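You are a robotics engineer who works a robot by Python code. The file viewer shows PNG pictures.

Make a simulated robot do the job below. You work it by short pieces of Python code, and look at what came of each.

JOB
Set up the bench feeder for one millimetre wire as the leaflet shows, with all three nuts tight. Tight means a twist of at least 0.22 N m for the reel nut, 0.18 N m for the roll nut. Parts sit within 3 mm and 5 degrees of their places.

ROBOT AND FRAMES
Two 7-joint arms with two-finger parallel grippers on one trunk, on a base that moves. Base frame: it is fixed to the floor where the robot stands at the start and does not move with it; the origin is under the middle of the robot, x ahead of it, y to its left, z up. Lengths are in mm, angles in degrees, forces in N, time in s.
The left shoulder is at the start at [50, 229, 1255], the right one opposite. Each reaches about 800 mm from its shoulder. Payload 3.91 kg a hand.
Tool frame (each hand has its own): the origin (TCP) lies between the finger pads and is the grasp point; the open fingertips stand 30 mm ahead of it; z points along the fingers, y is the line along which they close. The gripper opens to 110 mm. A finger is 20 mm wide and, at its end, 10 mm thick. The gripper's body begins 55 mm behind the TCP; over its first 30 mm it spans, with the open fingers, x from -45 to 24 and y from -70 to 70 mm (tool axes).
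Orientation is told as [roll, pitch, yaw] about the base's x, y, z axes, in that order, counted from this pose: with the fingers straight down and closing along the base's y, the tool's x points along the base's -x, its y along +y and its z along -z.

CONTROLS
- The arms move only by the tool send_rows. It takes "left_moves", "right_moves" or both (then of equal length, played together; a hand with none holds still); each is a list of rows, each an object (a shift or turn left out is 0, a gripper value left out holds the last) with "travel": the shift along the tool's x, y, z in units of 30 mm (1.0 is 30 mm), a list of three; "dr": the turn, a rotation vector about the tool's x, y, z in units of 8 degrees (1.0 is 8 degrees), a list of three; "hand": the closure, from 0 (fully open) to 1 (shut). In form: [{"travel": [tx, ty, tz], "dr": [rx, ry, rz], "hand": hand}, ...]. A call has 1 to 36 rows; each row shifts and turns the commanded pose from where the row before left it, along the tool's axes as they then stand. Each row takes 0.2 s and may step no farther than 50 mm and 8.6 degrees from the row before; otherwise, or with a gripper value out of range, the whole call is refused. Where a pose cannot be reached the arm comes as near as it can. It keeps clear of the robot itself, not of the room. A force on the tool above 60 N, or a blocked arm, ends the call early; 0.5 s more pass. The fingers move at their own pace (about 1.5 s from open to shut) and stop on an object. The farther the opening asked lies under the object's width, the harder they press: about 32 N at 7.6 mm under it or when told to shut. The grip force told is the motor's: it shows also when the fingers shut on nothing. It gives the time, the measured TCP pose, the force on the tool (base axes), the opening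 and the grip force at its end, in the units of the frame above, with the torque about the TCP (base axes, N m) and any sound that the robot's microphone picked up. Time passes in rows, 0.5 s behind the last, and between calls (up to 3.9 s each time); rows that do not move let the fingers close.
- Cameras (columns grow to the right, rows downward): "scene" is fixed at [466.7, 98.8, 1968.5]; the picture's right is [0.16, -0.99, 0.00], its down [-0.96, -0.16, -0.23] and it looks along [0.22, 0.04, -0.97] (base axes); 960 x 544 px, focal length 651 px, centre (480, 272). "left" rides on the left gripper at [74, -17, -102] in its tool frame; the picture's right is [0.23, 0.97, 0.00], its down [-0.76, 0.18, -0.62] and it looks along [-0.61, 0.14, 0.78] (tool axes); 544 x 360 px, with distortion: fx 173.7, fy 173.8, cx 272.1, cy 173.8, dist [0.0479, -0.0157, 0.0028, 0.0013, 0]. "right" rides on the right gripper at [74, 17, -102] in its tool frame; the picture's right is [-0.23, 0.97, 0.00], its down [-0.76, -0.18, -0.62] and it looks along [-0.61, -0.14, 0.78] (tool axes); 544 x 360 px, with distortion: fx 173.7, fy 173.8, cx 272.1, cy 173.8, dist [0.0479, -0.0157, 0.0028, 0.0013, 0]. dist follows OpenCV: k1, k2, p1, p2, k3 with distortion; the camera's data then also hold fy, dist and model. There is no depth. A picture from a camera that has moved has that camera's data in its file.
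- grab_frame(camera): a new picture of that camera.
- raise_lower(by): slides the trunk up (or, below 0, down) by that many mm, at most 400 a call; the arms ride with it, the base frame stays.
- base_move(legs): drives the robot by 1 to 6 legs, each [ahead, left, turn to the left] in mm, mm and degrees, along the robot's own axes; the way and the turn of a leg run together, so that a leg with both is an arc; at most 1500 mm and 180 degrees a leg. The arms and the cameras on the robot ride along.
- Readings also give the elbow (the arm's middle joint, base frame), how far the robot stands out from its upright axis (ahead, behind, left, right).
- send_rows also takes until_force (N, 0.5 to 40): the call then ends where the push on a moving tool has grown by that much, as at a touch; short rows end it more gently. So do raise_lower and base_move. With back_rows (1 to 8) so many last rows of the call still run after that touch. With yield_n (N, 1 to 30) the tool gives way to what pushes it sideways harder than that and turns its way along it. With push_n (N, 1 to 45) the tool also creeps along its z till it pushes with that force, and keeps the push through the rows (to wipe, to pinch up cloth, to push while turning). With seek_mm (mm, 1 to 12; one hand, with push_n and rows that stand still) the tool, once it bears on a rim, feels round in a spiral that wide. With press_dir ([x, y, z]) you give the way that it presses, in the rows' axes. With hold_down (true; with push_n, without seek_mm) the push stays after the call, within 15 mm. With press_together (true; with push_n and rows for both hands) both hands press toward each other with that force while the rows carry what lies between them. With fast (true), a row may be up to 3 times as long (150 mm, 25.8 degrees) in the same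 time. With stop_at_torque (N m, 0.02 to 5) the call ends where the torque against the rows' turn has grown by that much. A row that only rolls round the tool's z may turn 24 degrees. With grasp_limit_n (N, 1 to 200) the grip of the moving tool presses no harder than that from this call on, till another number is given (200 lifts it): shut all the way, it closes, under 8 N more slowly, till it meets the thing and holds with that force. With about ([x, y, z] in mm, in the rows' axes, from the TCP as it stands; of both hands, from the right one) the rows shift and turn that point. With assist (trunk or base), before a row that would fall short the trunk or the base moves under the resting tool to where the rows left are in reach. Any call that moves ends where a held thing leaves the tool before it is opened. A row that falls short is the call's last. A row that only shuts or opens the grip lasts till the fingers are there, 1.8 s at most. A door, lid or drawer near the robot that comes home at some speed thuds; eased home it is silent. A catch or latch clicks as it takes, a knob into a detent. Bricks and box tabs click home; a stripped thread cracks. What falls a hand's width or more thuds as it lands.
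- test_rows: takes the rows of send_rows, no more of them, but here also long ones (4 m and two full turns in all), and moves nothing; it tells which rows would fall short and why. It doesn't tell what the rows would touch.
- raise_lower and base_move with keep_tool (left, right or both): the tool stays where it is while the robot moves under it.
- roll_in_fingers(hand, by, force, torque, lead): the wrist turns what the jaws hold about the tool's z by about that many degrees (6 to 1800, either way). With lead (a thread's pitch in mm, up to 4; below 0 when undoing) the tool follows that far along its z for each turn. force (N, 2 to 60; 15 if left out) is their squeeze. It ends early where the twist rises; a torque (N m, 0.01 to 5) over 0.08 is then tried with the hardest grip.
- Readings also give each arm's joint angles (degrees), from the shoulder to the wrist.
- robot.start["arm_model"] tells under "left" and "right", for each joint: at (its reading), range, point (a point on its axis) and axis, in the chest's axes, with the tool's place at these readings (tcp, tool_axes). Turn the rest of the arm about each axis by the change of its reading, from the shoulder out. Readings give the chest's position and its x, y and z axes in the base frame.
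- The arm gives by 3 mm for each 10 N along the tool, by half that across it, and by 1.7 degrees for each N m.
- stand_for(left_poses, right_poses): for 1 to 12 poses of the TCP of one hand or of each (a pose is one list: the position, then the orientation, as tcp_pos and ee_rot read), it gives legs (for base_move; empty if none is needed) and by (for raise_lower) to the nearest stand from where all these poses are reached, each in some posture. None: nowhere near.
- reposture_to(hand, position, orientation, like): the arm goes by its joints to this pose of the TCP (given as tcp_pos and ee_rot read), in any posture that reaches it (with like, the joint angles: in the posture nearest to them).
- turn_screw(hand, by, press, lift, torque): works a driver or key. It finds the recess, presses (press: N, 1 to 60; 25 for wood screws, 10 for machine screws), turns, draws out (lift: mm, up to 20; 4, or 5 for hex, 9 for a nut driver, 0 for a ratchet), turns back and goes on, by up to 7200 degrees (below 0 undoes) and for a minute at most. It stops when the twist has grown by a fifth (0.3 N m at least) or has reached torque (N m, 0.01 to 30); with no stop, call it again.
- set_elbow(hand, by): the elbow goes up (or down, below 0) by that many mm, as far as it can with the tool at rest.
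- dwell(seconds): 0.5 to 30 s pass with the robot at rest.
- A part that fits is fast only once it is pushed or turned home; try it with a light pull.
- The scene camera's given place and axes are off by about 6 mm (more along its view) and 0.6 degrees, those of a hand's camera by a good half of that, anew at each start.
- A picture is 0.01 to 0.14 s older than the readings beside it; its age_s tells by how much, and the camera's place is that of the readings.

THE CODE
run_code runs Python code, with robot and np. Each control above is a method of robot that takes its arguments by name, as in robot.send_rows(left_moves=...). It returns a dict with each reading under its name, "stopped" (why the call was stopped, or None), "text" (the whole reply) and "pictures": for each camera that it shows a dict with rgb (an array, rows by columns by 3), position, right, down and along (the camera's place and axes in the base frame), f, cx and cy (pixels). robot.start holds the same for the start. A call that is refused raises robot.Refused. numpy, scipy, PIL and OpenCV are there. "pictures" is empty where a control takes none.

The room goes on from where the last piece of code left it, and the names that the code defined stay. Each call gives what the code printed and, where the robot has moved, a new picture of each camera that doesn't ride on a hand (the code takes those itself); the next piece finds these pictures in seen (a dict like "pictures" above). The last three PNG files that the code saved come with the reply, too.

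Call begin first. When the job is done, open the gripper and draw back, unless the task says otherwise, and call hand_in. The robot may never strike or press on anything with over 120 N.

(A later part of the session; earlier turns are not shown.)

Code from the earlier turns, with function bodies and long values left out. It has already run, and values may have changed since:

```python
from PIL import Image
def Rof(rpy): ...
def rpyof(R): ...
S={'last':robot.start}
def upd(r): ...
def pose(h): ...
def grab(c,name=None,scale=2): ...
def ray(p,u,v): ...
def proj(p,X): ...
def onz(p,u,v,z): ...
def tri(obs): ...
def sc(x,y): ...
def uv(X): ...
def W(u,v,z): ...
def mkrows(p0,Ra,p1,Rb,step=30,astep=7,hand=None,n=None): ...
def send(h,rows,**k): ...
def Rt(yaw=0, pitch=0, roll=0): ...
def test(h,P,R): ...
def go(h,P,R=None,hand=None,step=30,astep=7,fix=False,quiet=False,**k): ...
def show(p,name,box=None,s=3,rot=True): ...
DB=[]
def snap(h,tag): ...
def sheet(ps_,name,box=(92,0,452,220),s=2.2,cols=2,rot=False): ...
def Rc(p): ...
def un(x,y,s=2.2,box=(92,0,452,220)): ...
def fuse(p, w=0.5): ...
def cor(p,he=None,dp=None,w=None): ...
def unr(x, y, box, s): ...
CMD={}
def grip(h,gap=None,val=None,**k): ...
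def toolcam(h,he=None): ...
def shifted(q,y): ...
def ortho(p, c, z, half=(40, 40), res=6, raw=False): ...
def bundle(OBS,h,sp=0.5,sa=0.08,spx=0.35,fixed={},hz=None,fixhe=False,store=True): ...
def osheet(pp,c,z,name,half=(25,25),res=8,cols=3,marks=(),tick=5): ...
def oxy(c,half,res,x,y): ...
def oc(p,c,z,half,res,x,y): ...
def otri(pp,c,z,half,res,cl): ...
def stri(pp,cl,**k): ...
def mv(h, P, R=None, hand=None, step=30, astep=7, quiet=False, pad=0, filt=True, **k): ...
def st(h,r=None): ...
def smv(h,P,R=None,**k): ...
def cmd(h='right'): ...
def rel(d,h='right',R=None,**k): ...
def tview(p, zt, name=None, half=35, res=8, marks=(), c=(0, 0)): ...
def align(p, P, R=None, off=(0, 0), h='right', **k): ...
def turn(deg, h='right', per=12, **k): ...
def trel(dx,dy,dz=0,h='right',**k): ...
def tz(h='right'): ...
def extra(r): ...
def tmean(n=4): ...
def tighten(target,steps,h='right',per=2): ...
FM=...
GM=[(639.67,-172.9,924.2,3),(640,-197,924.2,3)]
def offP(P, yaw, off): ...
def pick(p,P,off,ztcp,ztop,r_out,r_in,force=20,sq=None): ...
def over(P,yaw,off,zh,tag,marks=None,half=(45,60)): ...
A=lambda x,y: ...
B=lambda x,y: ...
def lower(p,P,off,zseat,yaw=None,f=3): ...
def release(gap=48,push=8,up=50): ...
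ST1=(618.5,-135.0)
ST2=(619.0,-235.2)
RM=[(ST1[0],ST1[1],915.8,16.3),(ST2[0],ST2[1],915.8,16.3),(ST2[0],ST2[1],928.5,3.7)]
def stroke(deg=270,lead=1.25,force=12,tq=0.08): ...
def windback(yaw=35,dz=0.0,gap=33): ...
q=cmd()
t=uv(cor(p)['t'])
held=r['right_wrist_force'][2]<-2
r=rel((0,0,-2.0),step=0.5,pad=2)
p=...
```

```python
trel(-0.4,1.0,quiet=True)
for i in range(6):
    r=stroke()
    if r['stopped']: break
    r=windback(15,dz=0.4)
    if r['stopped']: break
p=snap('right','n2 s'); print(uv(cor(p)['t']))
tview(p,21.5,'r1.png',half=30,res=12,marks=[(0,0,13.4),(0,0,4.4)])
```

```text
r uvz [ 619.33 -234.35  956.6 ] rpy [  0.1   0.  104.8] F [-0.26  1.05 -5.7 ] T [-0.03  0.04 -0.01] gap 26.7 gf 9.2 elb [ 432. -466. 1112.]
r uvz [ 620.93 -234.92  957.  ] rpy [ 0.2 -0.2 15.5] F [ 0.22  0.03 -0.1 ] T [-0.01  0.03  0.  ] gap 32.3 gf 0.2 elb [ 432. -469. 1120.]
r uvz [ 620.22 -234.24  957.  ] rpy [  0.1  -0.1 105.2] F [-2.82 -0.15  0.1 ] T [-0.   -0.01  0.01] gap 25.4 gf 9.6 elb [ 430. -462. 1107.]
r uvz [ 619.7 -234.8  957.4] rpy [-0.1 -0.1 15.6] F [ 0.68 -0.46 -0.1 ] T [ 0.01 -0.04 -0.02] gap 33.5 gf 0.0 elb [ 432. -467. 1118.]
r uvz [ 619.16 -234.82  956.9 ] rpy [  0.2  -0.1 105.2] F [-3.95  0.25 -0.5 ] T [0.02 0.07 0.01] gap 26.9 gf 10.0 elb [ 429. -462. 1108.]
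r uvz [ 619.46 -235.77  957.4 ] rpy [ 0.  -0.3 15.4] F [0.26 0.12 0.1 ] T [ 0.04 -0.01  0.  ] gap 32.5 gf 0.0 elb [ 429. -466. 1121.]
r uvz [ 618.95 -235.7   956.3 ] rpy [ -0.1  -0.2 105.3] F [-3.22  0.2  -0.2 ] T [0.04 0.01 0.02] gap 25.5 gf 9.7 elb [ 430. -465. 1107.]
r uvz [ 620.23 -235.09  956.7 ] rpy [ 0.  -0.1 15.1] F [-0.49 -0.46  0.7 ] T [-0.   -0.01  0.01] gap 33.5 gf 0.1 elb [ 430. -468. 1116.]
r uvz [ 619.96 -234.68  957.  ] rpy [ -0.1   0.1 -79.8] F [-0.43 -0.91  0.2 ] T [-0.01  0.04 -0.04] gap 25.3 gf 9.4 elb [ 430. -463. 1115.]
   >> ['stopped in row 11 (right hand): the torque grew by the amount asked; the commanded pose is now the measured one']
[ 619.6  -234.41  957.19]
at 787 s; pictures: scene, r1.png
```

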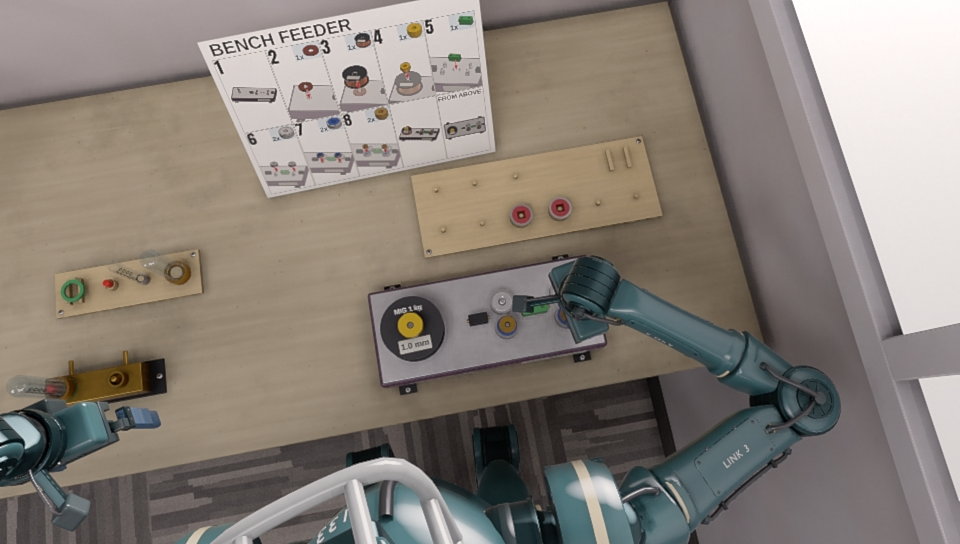

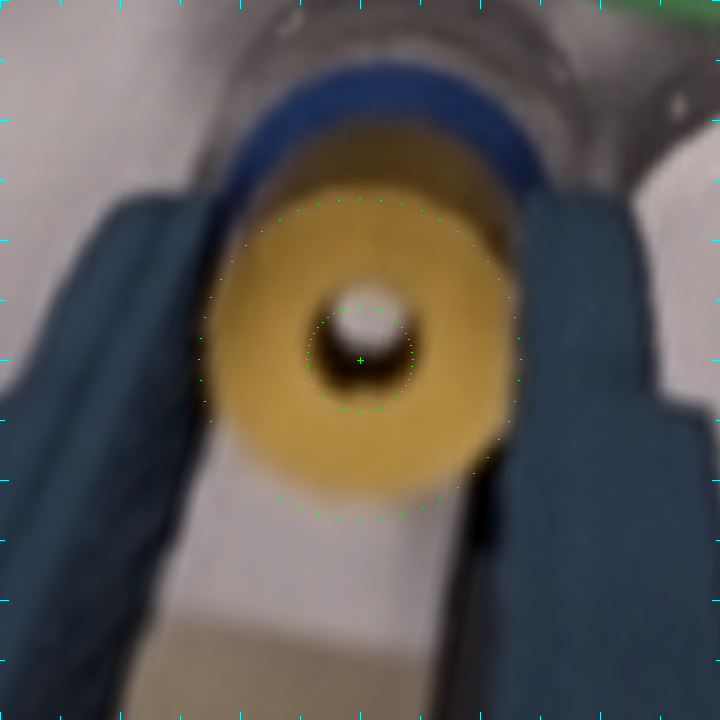

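```python
grip('right',33); trel(0,0,2.8,pad=1)
grip('right',val=1,grasp_limit_n=200); send('right',[{}]*2); st('right')
tighten(0.33,[8,8,8,8,6,6,6,6,6,6])
```

```text
r uvz [ 619.06 -235.1   954.1 ] rpy [ -0.1   0.1 -79.8] F [-0.79  0.18 -0.1 ] T [0.04 0.04 0.  ] gap 33.6 gf 0.1 elb [ 430. -465. 1112.]
r uvz [ 618.62 -235.15  954.1 ] rpy [ -0.2   0.1 -79.8] F [-1.39 -0.03 -0.5 ] T [0.   0.06 0.03] gap 25.1 gf 32.0 elb [ 430. -465. 1112.]
8 yaw -87.6 Tz 0.15 F [0.48 1.63 0.4 ] gap 25.1 z 954.1 
16 yaw -95.8 Tz 0.06 F [ 0.9   0.42 -2.6 ] gap 25.1 z 954.1 
24 yaw -103.1 Tz 0.16 F [ 0.87  3.3  -3.6 ] gap 25.1 z 954.1 
32 yaw -111.3 Tz 0.24 F [ 1.34  3.13 -3.4 ] gap 25.1 z 954.0 
38 yaw -117.5 Tz 0.25 F [-0.13  2.6  -3.6 ] gap 25.1 z 954.0 
44 yaw -123.4 Tz 0.30 F [-0.44  2.6  -1.4 ] gap 25.1 z 954.0 
50 yaw -129.3 Tz 0.25 F [-0.32  1.18 -3.2 ] gap 25.1 z 954.0 
56 yaw -135.2 Tz 0.30 F [-0.82  0.08 -3.2 ] gap 25.1 z 954.0 
62 yaw -141.2 Tz 0.32 F [-0.94 -1.15 -0.9 ] gap 25.1 z 954.0 
68 yaw -147.1 Tz 0.35 F [-0.62  0.65 -0.7 ] gap 25.1 z 954.0
at 800 s; pictures: scene
```

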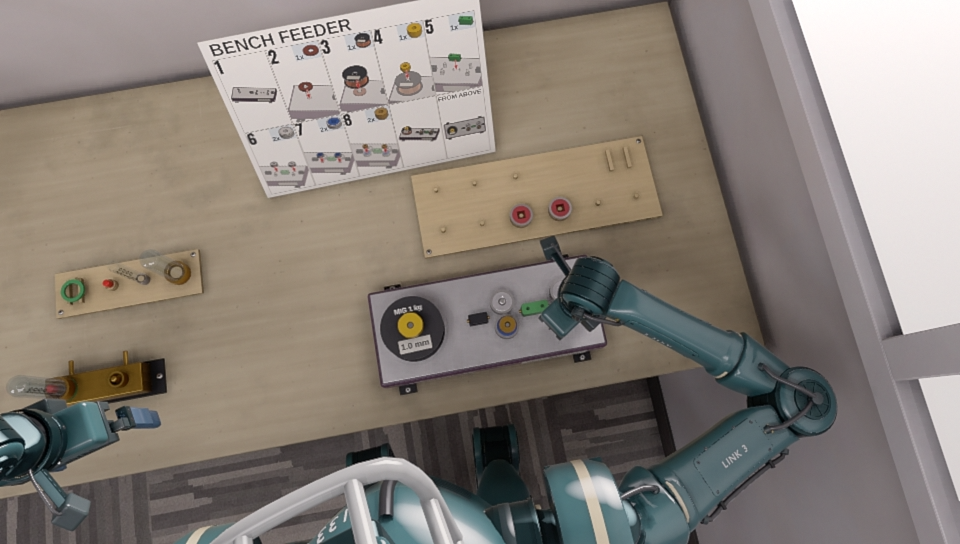

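```python
grip('right',34); st('right')
rel((0,0,35),step=5,until_force=6)
grip('right',36)
smv('right',(618.8,-135.0,988),Rt(-130),step=20,quiet=True)
smv('right',(618.8,-135.0,968),Rt(-130),step=6,pad=1)
p=snap('right','n1 re'); print(uv(cor(p)['t']))
osheet([p],(618.8,-135),933,'r1.png',half=(25,25),res=12,cols=1,marks=[(618.8,-135,933,13.4),(618.8,-135,933,4.4)])
```

```text
r uvz [ 620.01 -233.95  955.8 ] rpy [  -0.2    0.1 -147.7] F [-0.77  0.81 -0.3 ] T [ 0.01  0.01 -0.01] gap 34.1 gf 0.0 elb [ 427. -464. 1107.]
r uvz [ 618.87 -235.35  988.9 ] rpy [  -0.2    0.2 -147.7] F [ 0.09 -0.03 -0.3 ] T [ 0.01  0.01 -0.01] gap 34.1 gf 0.0 elb [ 433. -464. 1114.]
r uvz [ 620.15 -134.95  968.2 ] rpy [   0.3   -0.1 -130.2] F [-0.55 -0.65  0.5 ] T [ 0.01  0.01 -0.02] gap 35.9 gf 0.0 elb [ 518. -410. 1104.]
[ 619.95 -135.    968.  ]
at 806 s; pictures: scene, r1.png
```

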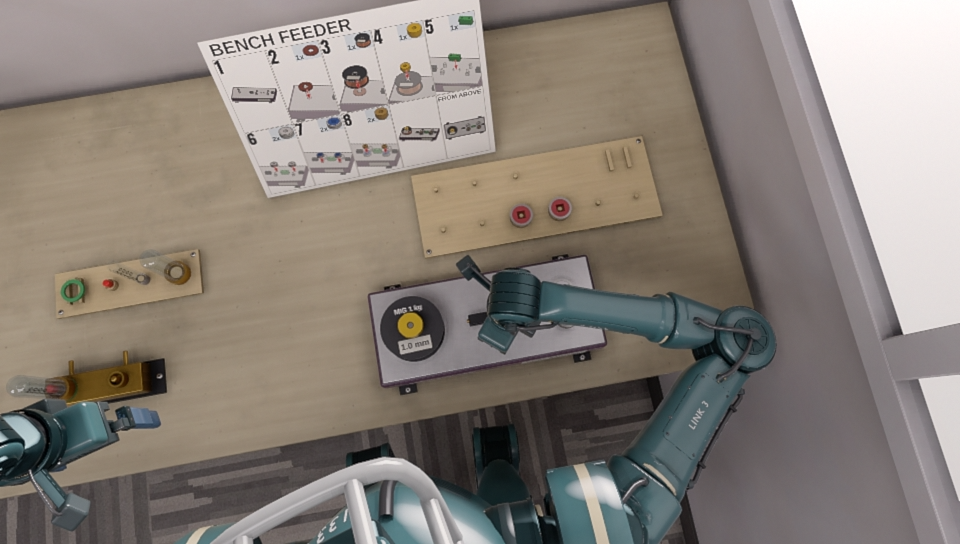

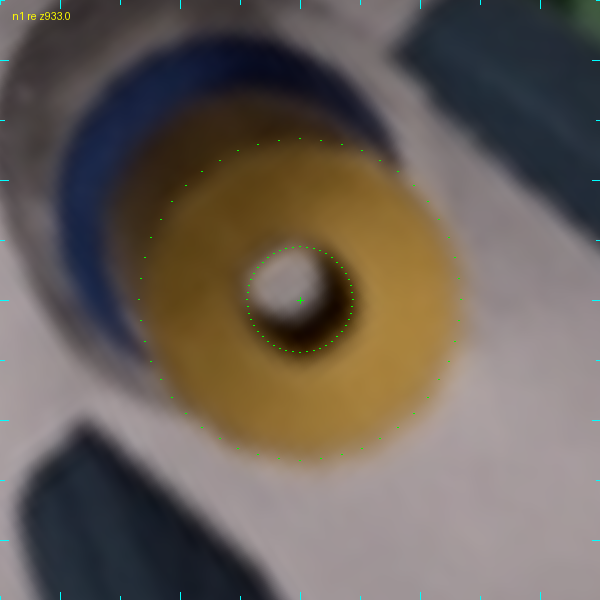

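```python
align(p,(618.5,-135.4),quiet=True)
grip('right',33)
r=rel((0,0,-13.3),step=2,until_force=4)
if not r['stopped']:
    grip('right',val=1,grasp_limit_n=200); send('right',[{}]*2); st('right')
    tighten(0.33,[6,6,6])
    grip('right',34); st('right')
    rel((0,0,35),step=5,until_force=6)
```

```text
shift [-1.52 -0.25  0.  ]
r uvz [ 617.72 -136.09  953.7 ] rpy [  -0.1   -0.3 -130.2] F [-0.42 -0.27 -0.5 ] T [-0.01 -0.01  0.01] gap 32.9 gf 0.0 elb [ 515. -414. 1098.]
r uvz [ 618.12 -136.45  953.6 ] rpy [  -0.1   -0.3 -130.2] F [ 1.37 -0.92  0.3 ] T [-0.04 -0.01 -0.02] gap 25.9 gf 31.9 elb [ 515. -414. 1098.]
6 yaw -135.1 Tz 0.34 F [-0.62 -0.84 -0.3 ] gap 25.9 z 953.6 
r uvz [ 619.  -134.   953.8] rpy [   0.    -0.4 -135.8] F [-0.09  0.03  0.5 ] T [ 0.02 -0.02  0.02] gap 34.0 gf 0.1 elb [ 512. -411. 1096.]
r uvz [ 617.83 -135.49  990.  ] rpy [   0.    -0.4 -135.9] F [ 0.52  0.56 -0.9 ] T [ 0.02 -0.03  0.01] gap 34.0 gf 0.0 elb [ 519. -413. 1111.]
at 814 s; pictures: scene
```

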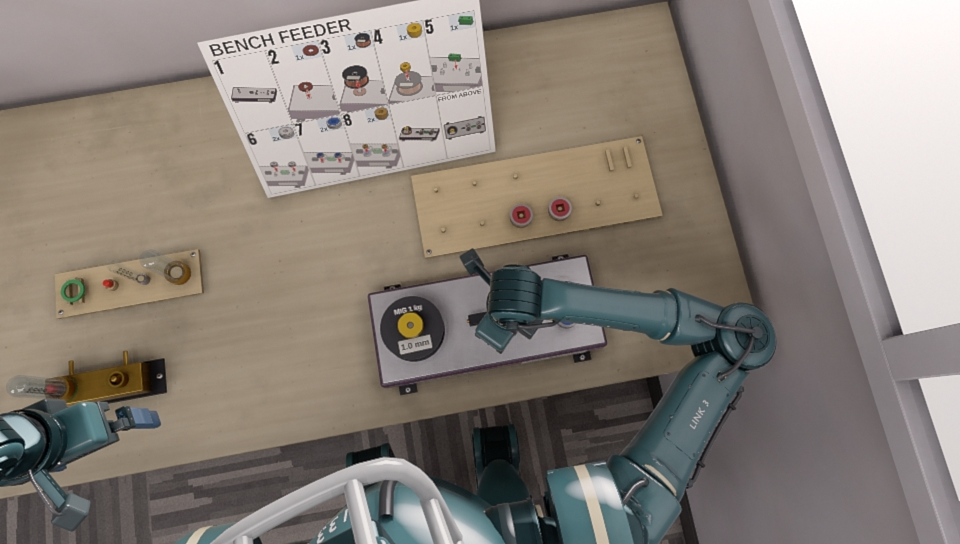

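```python
grip('right',110)
E=[]
for P,yaw in [((640,-185,990),-180),((640,-170,990),-90),((635,-185,990),0)]:
    smv('right',P,Rt(yaw),pad=1,quiet=True); E.append(snap('right','e%d'%yaw))
MK=FM[:2]+GM+[(618.6,-135.1,933,4.4),(619.2,-235.1,933,4.4),(618.6,-135.1,915.8,20.2),(619.2,-235.1,915.8,20.2),(660.4,-134.9,915.8,20.2),(661.1,-234.9,915.8,20.2)]
osheet(E,(638,-185),925,'r1.png',half=(50,82),res=5,cols=2,marks=MK)
smv('right',(625,-120,1030),Rt(0),quiet=True)
smv('right',(638.6,14.9,1030),Rt(0),quiet=True); smv('right',(638.6,14.9,1025),Rt(-100),pad=1,quiet=True)
p=snap('right','y end'); pf=[q for q in DB if q['tag']=='y final'][0]
osheet([pf,p],(638.3,14.8),951,'r2.png',half=(55,55),res=6,cols=2,marks=[(638.3,14.8,951,50),(639,15,972.2,19)])
```

```text
at 829 s; pictures: scene, r1.png, r2.png
```

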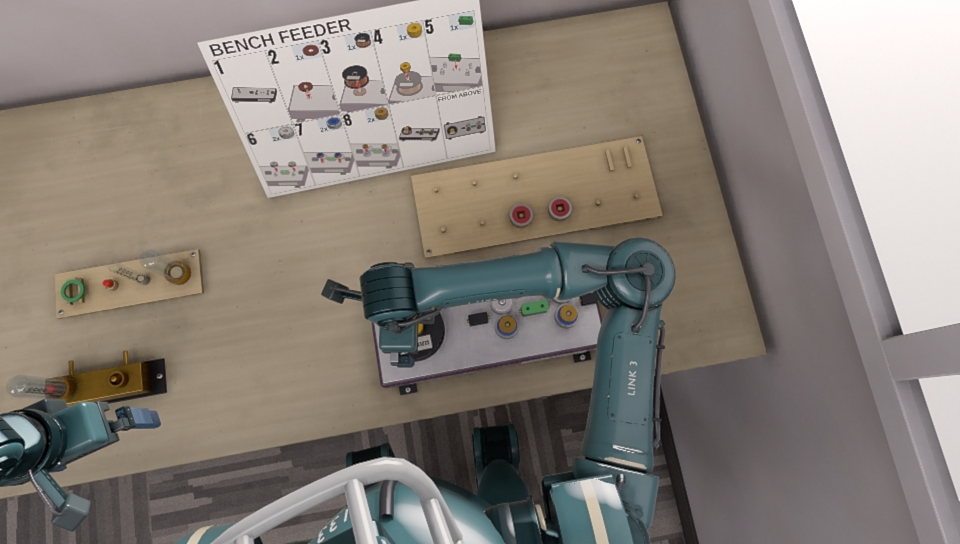

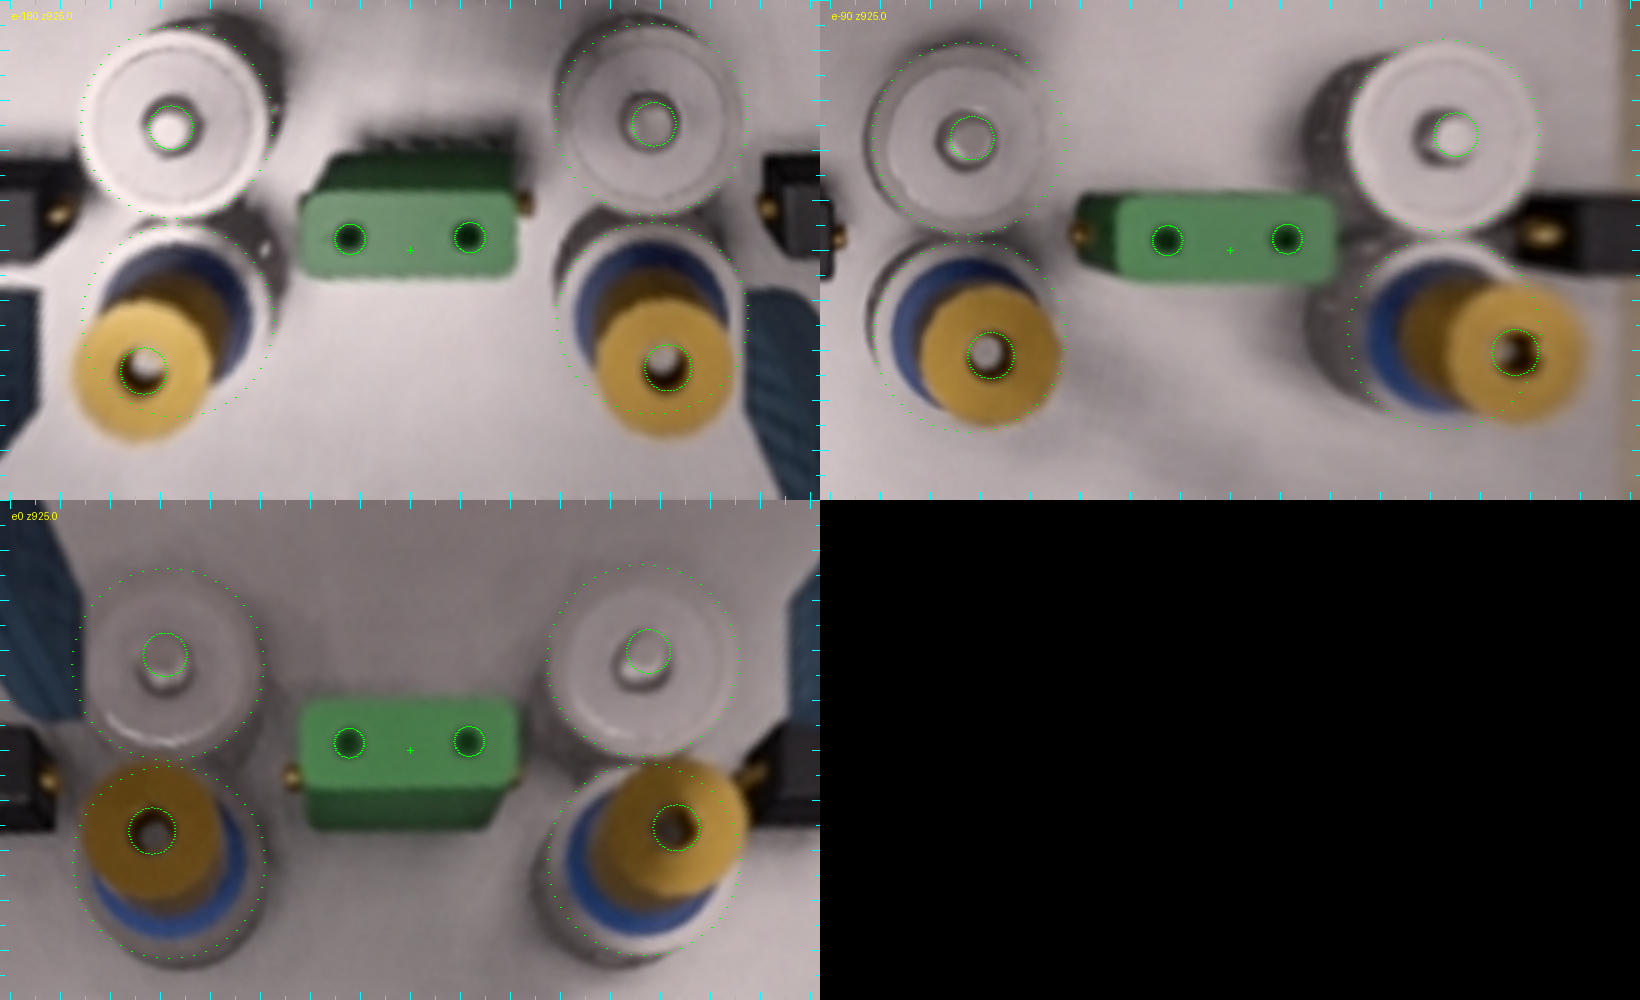

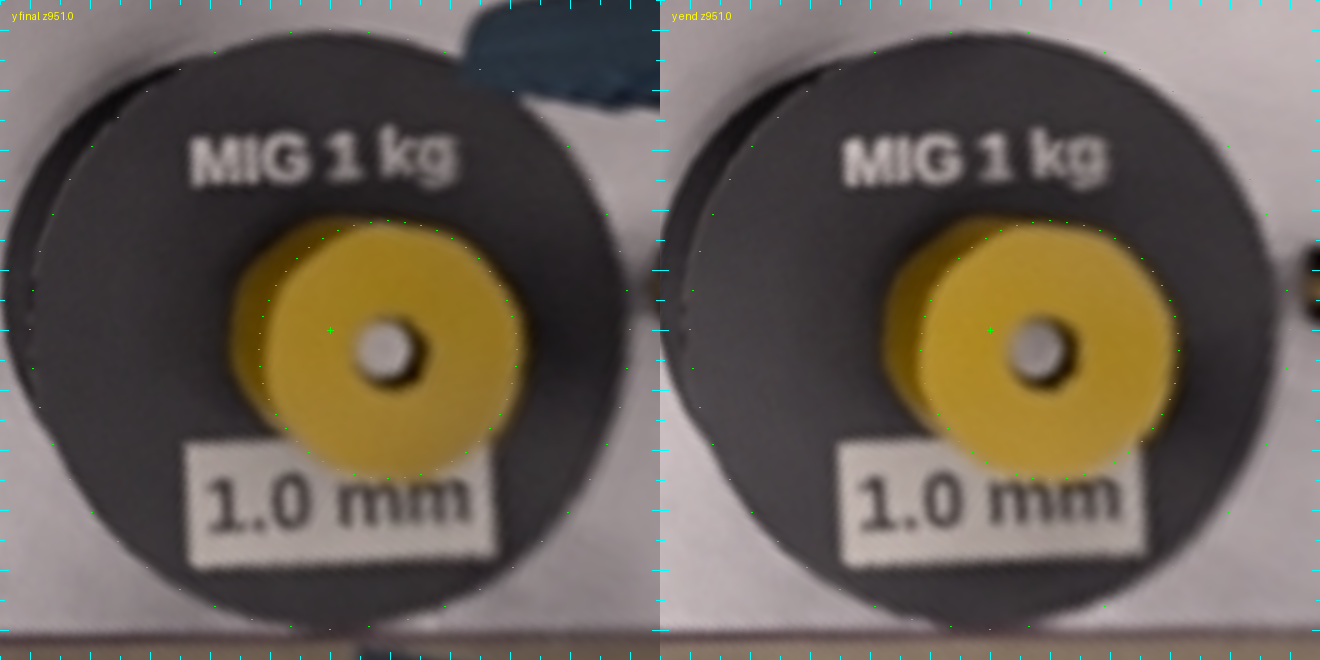

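```python
smv('right',(640,-60,1050),Rt(-20),quiet=True)
smv('right',(640,-200,1050),Rt(0),quiet=True)
r=upd(robot.base_move(legs=[[-110,0,0]],keep_tool='right')); CMD.clear(); print(r['stopped'])
smv('right',(620,-200,1010),Rt(0,25),quiet=True,step=20,astep=5)
smv('right',(600,-200,985),Rt(0,48),step=15,astep=5,pad=1)
p=snap('right','side'); show(p,'r1.png',(120,20,520,220),4)
```

```text
None
r uvz [ 599.81 -200.    984.3 ] rpy [ -0.1 -48.2   0.2] F [0.14 0.38 0.4 ] T [-0.05  0.01 -0.02] gap 110.1 gf 0.1 elb [ 322. -467. 1133.]
at 839 s; pictures: scene, r1.png
```

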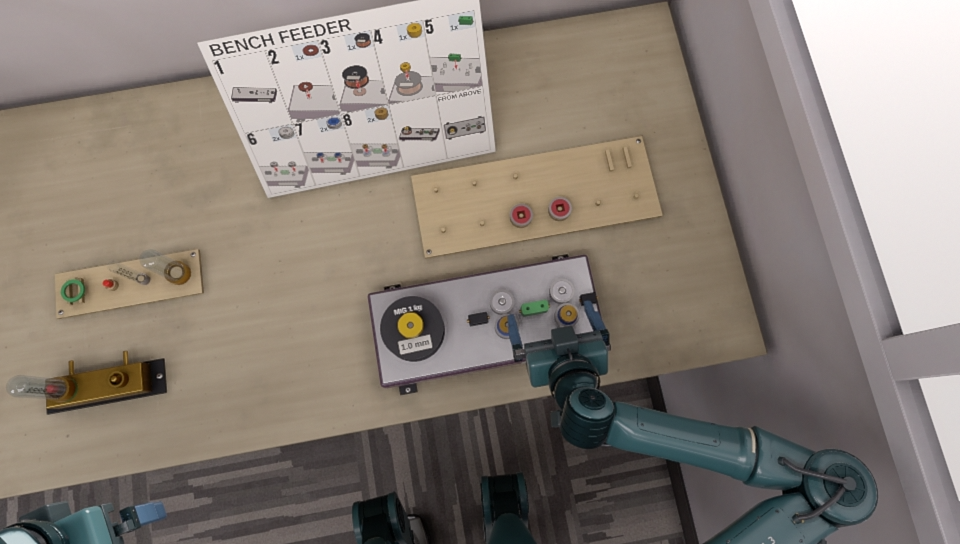

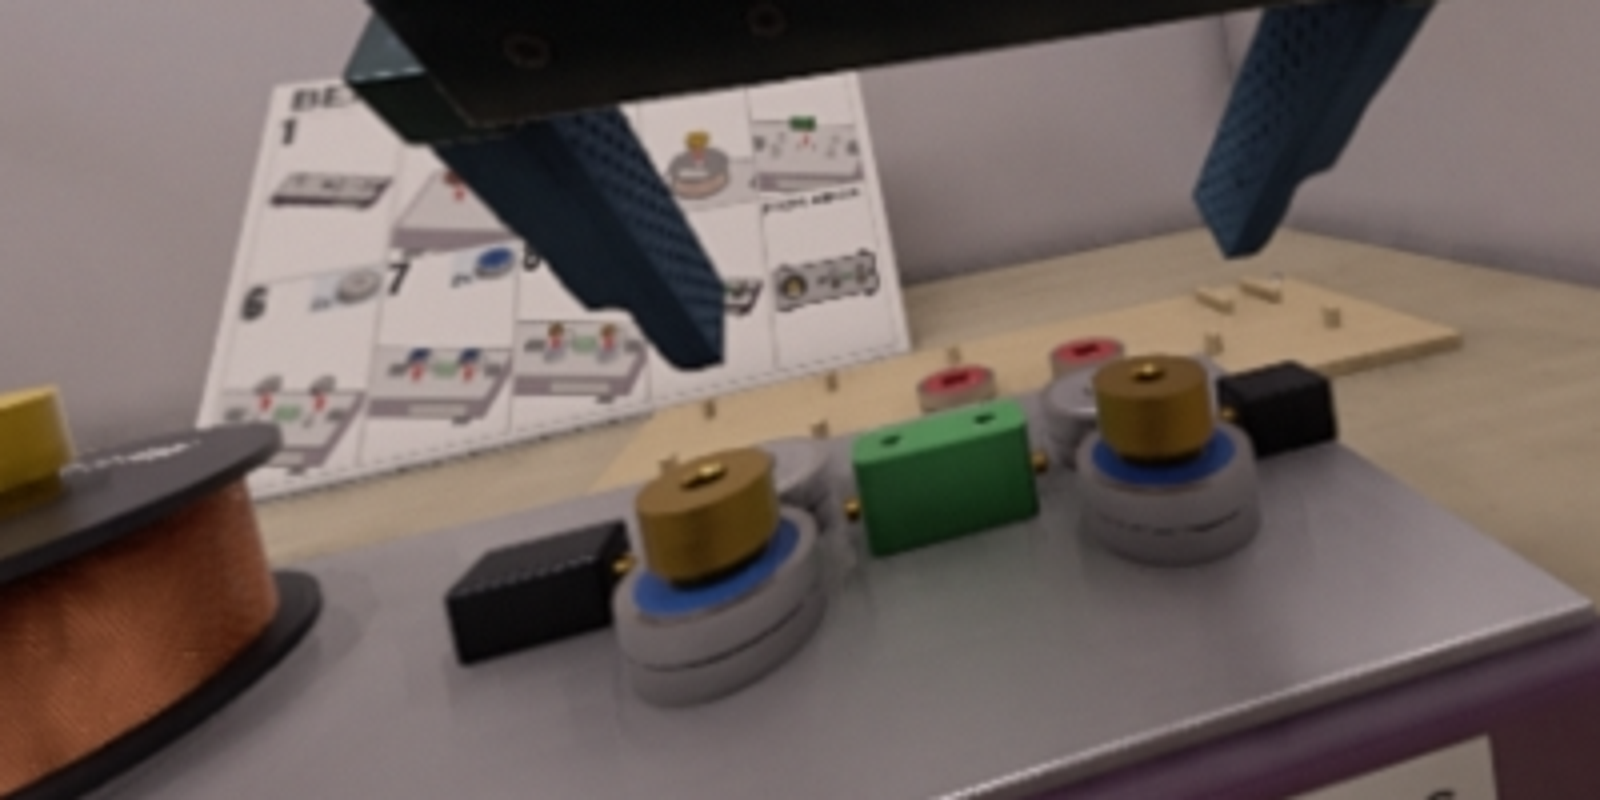

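```python
smv('right',(590,-200,1060),Rt(0,10),step=20,astep=5,quiet=True)
smv('right',(540,-200,1120),Rt(0,0),step=20,astep=5)
r=upd(robot.base_move(legs=[[-100,30,0]])); print(r['stopped'],r['right_finger_gap'],r['left_finger_gap'])
s=robot.grab_frame(camera='scene')['pictures']['scene']
Image.fromarray(s['rgb']).crop((280,120,680,410)).resize((1400,1015),Image.LANCZOS).save('r1.png')
```

```text
r uvz [ 539.5  -201.03 1120.8 ] rpy [0.2 0.3 0.1] F [ 0.87 -0.84 -0.2 ] T [-0.02  0.04 -0.02] gap 110.1 gf 0.0 elb [ 384. -436. 1208.]
None 110.1 109.8
at 844 s; pictures: scene, r1.png
```

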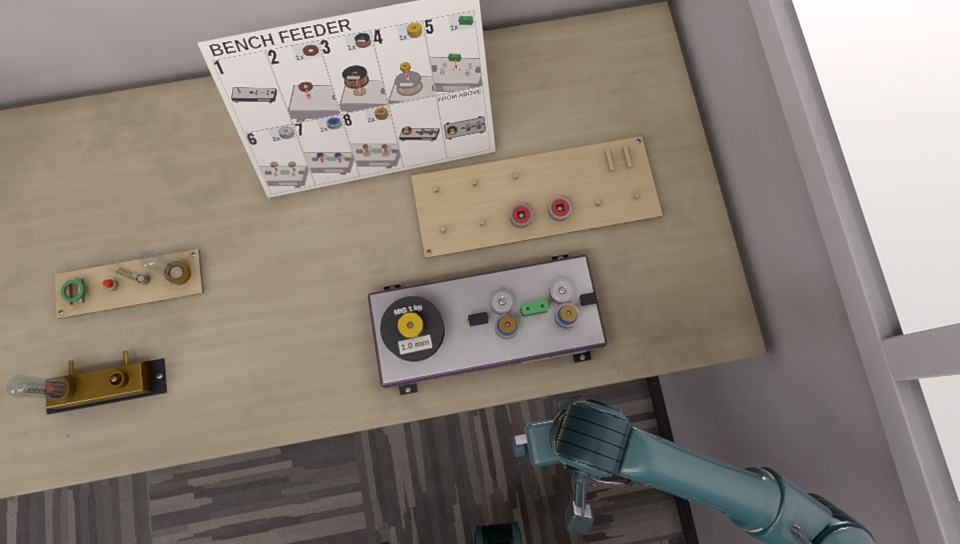

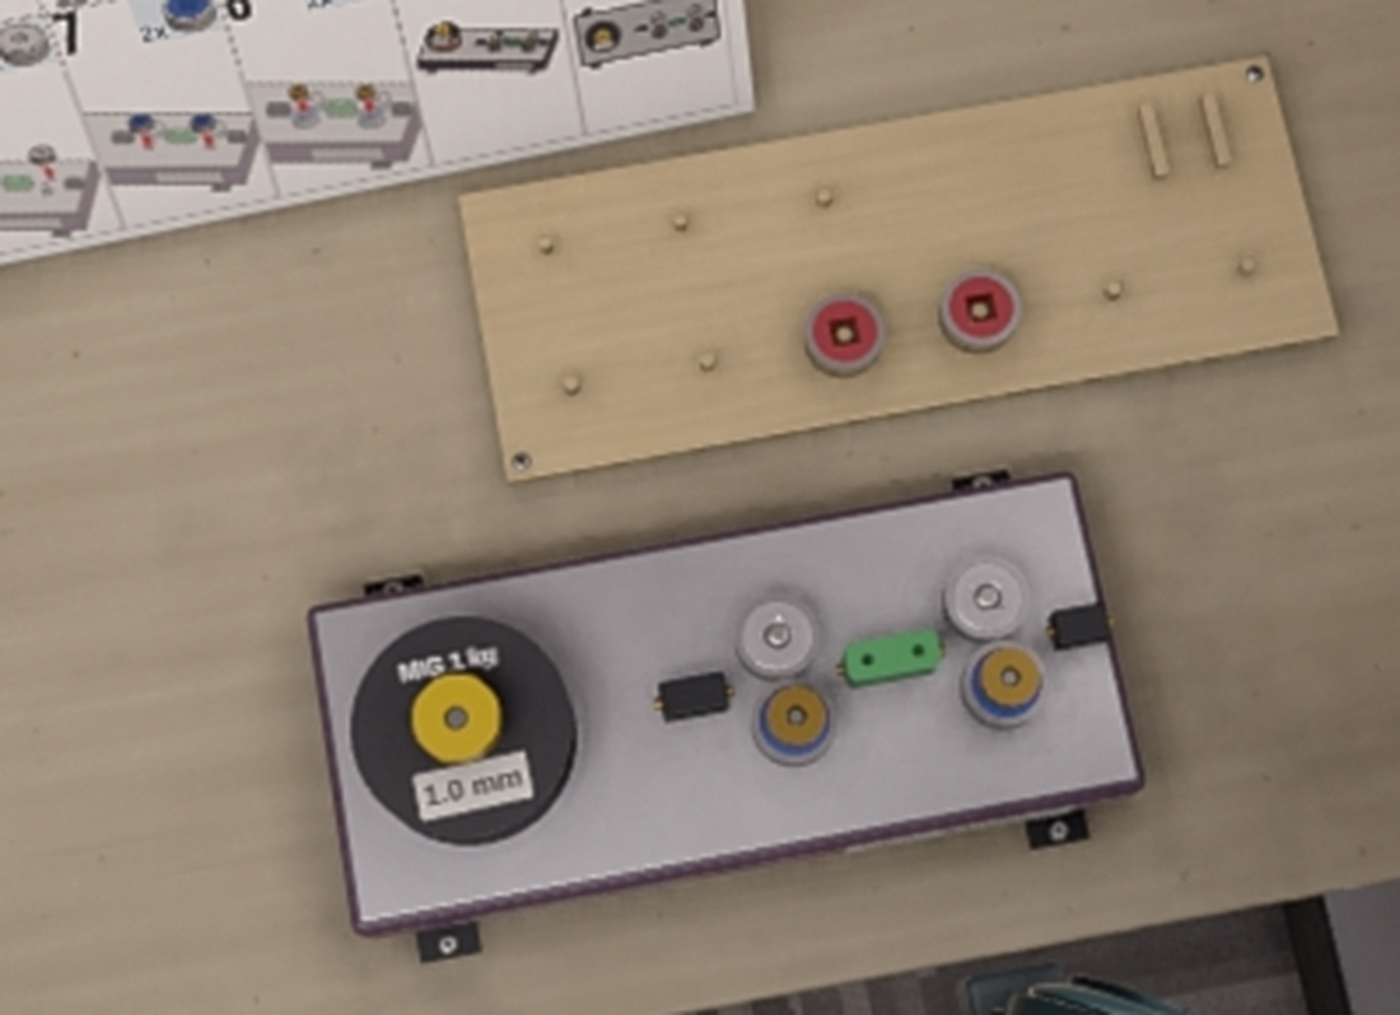

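Request:
hand_in()

```text
Handed in.
```

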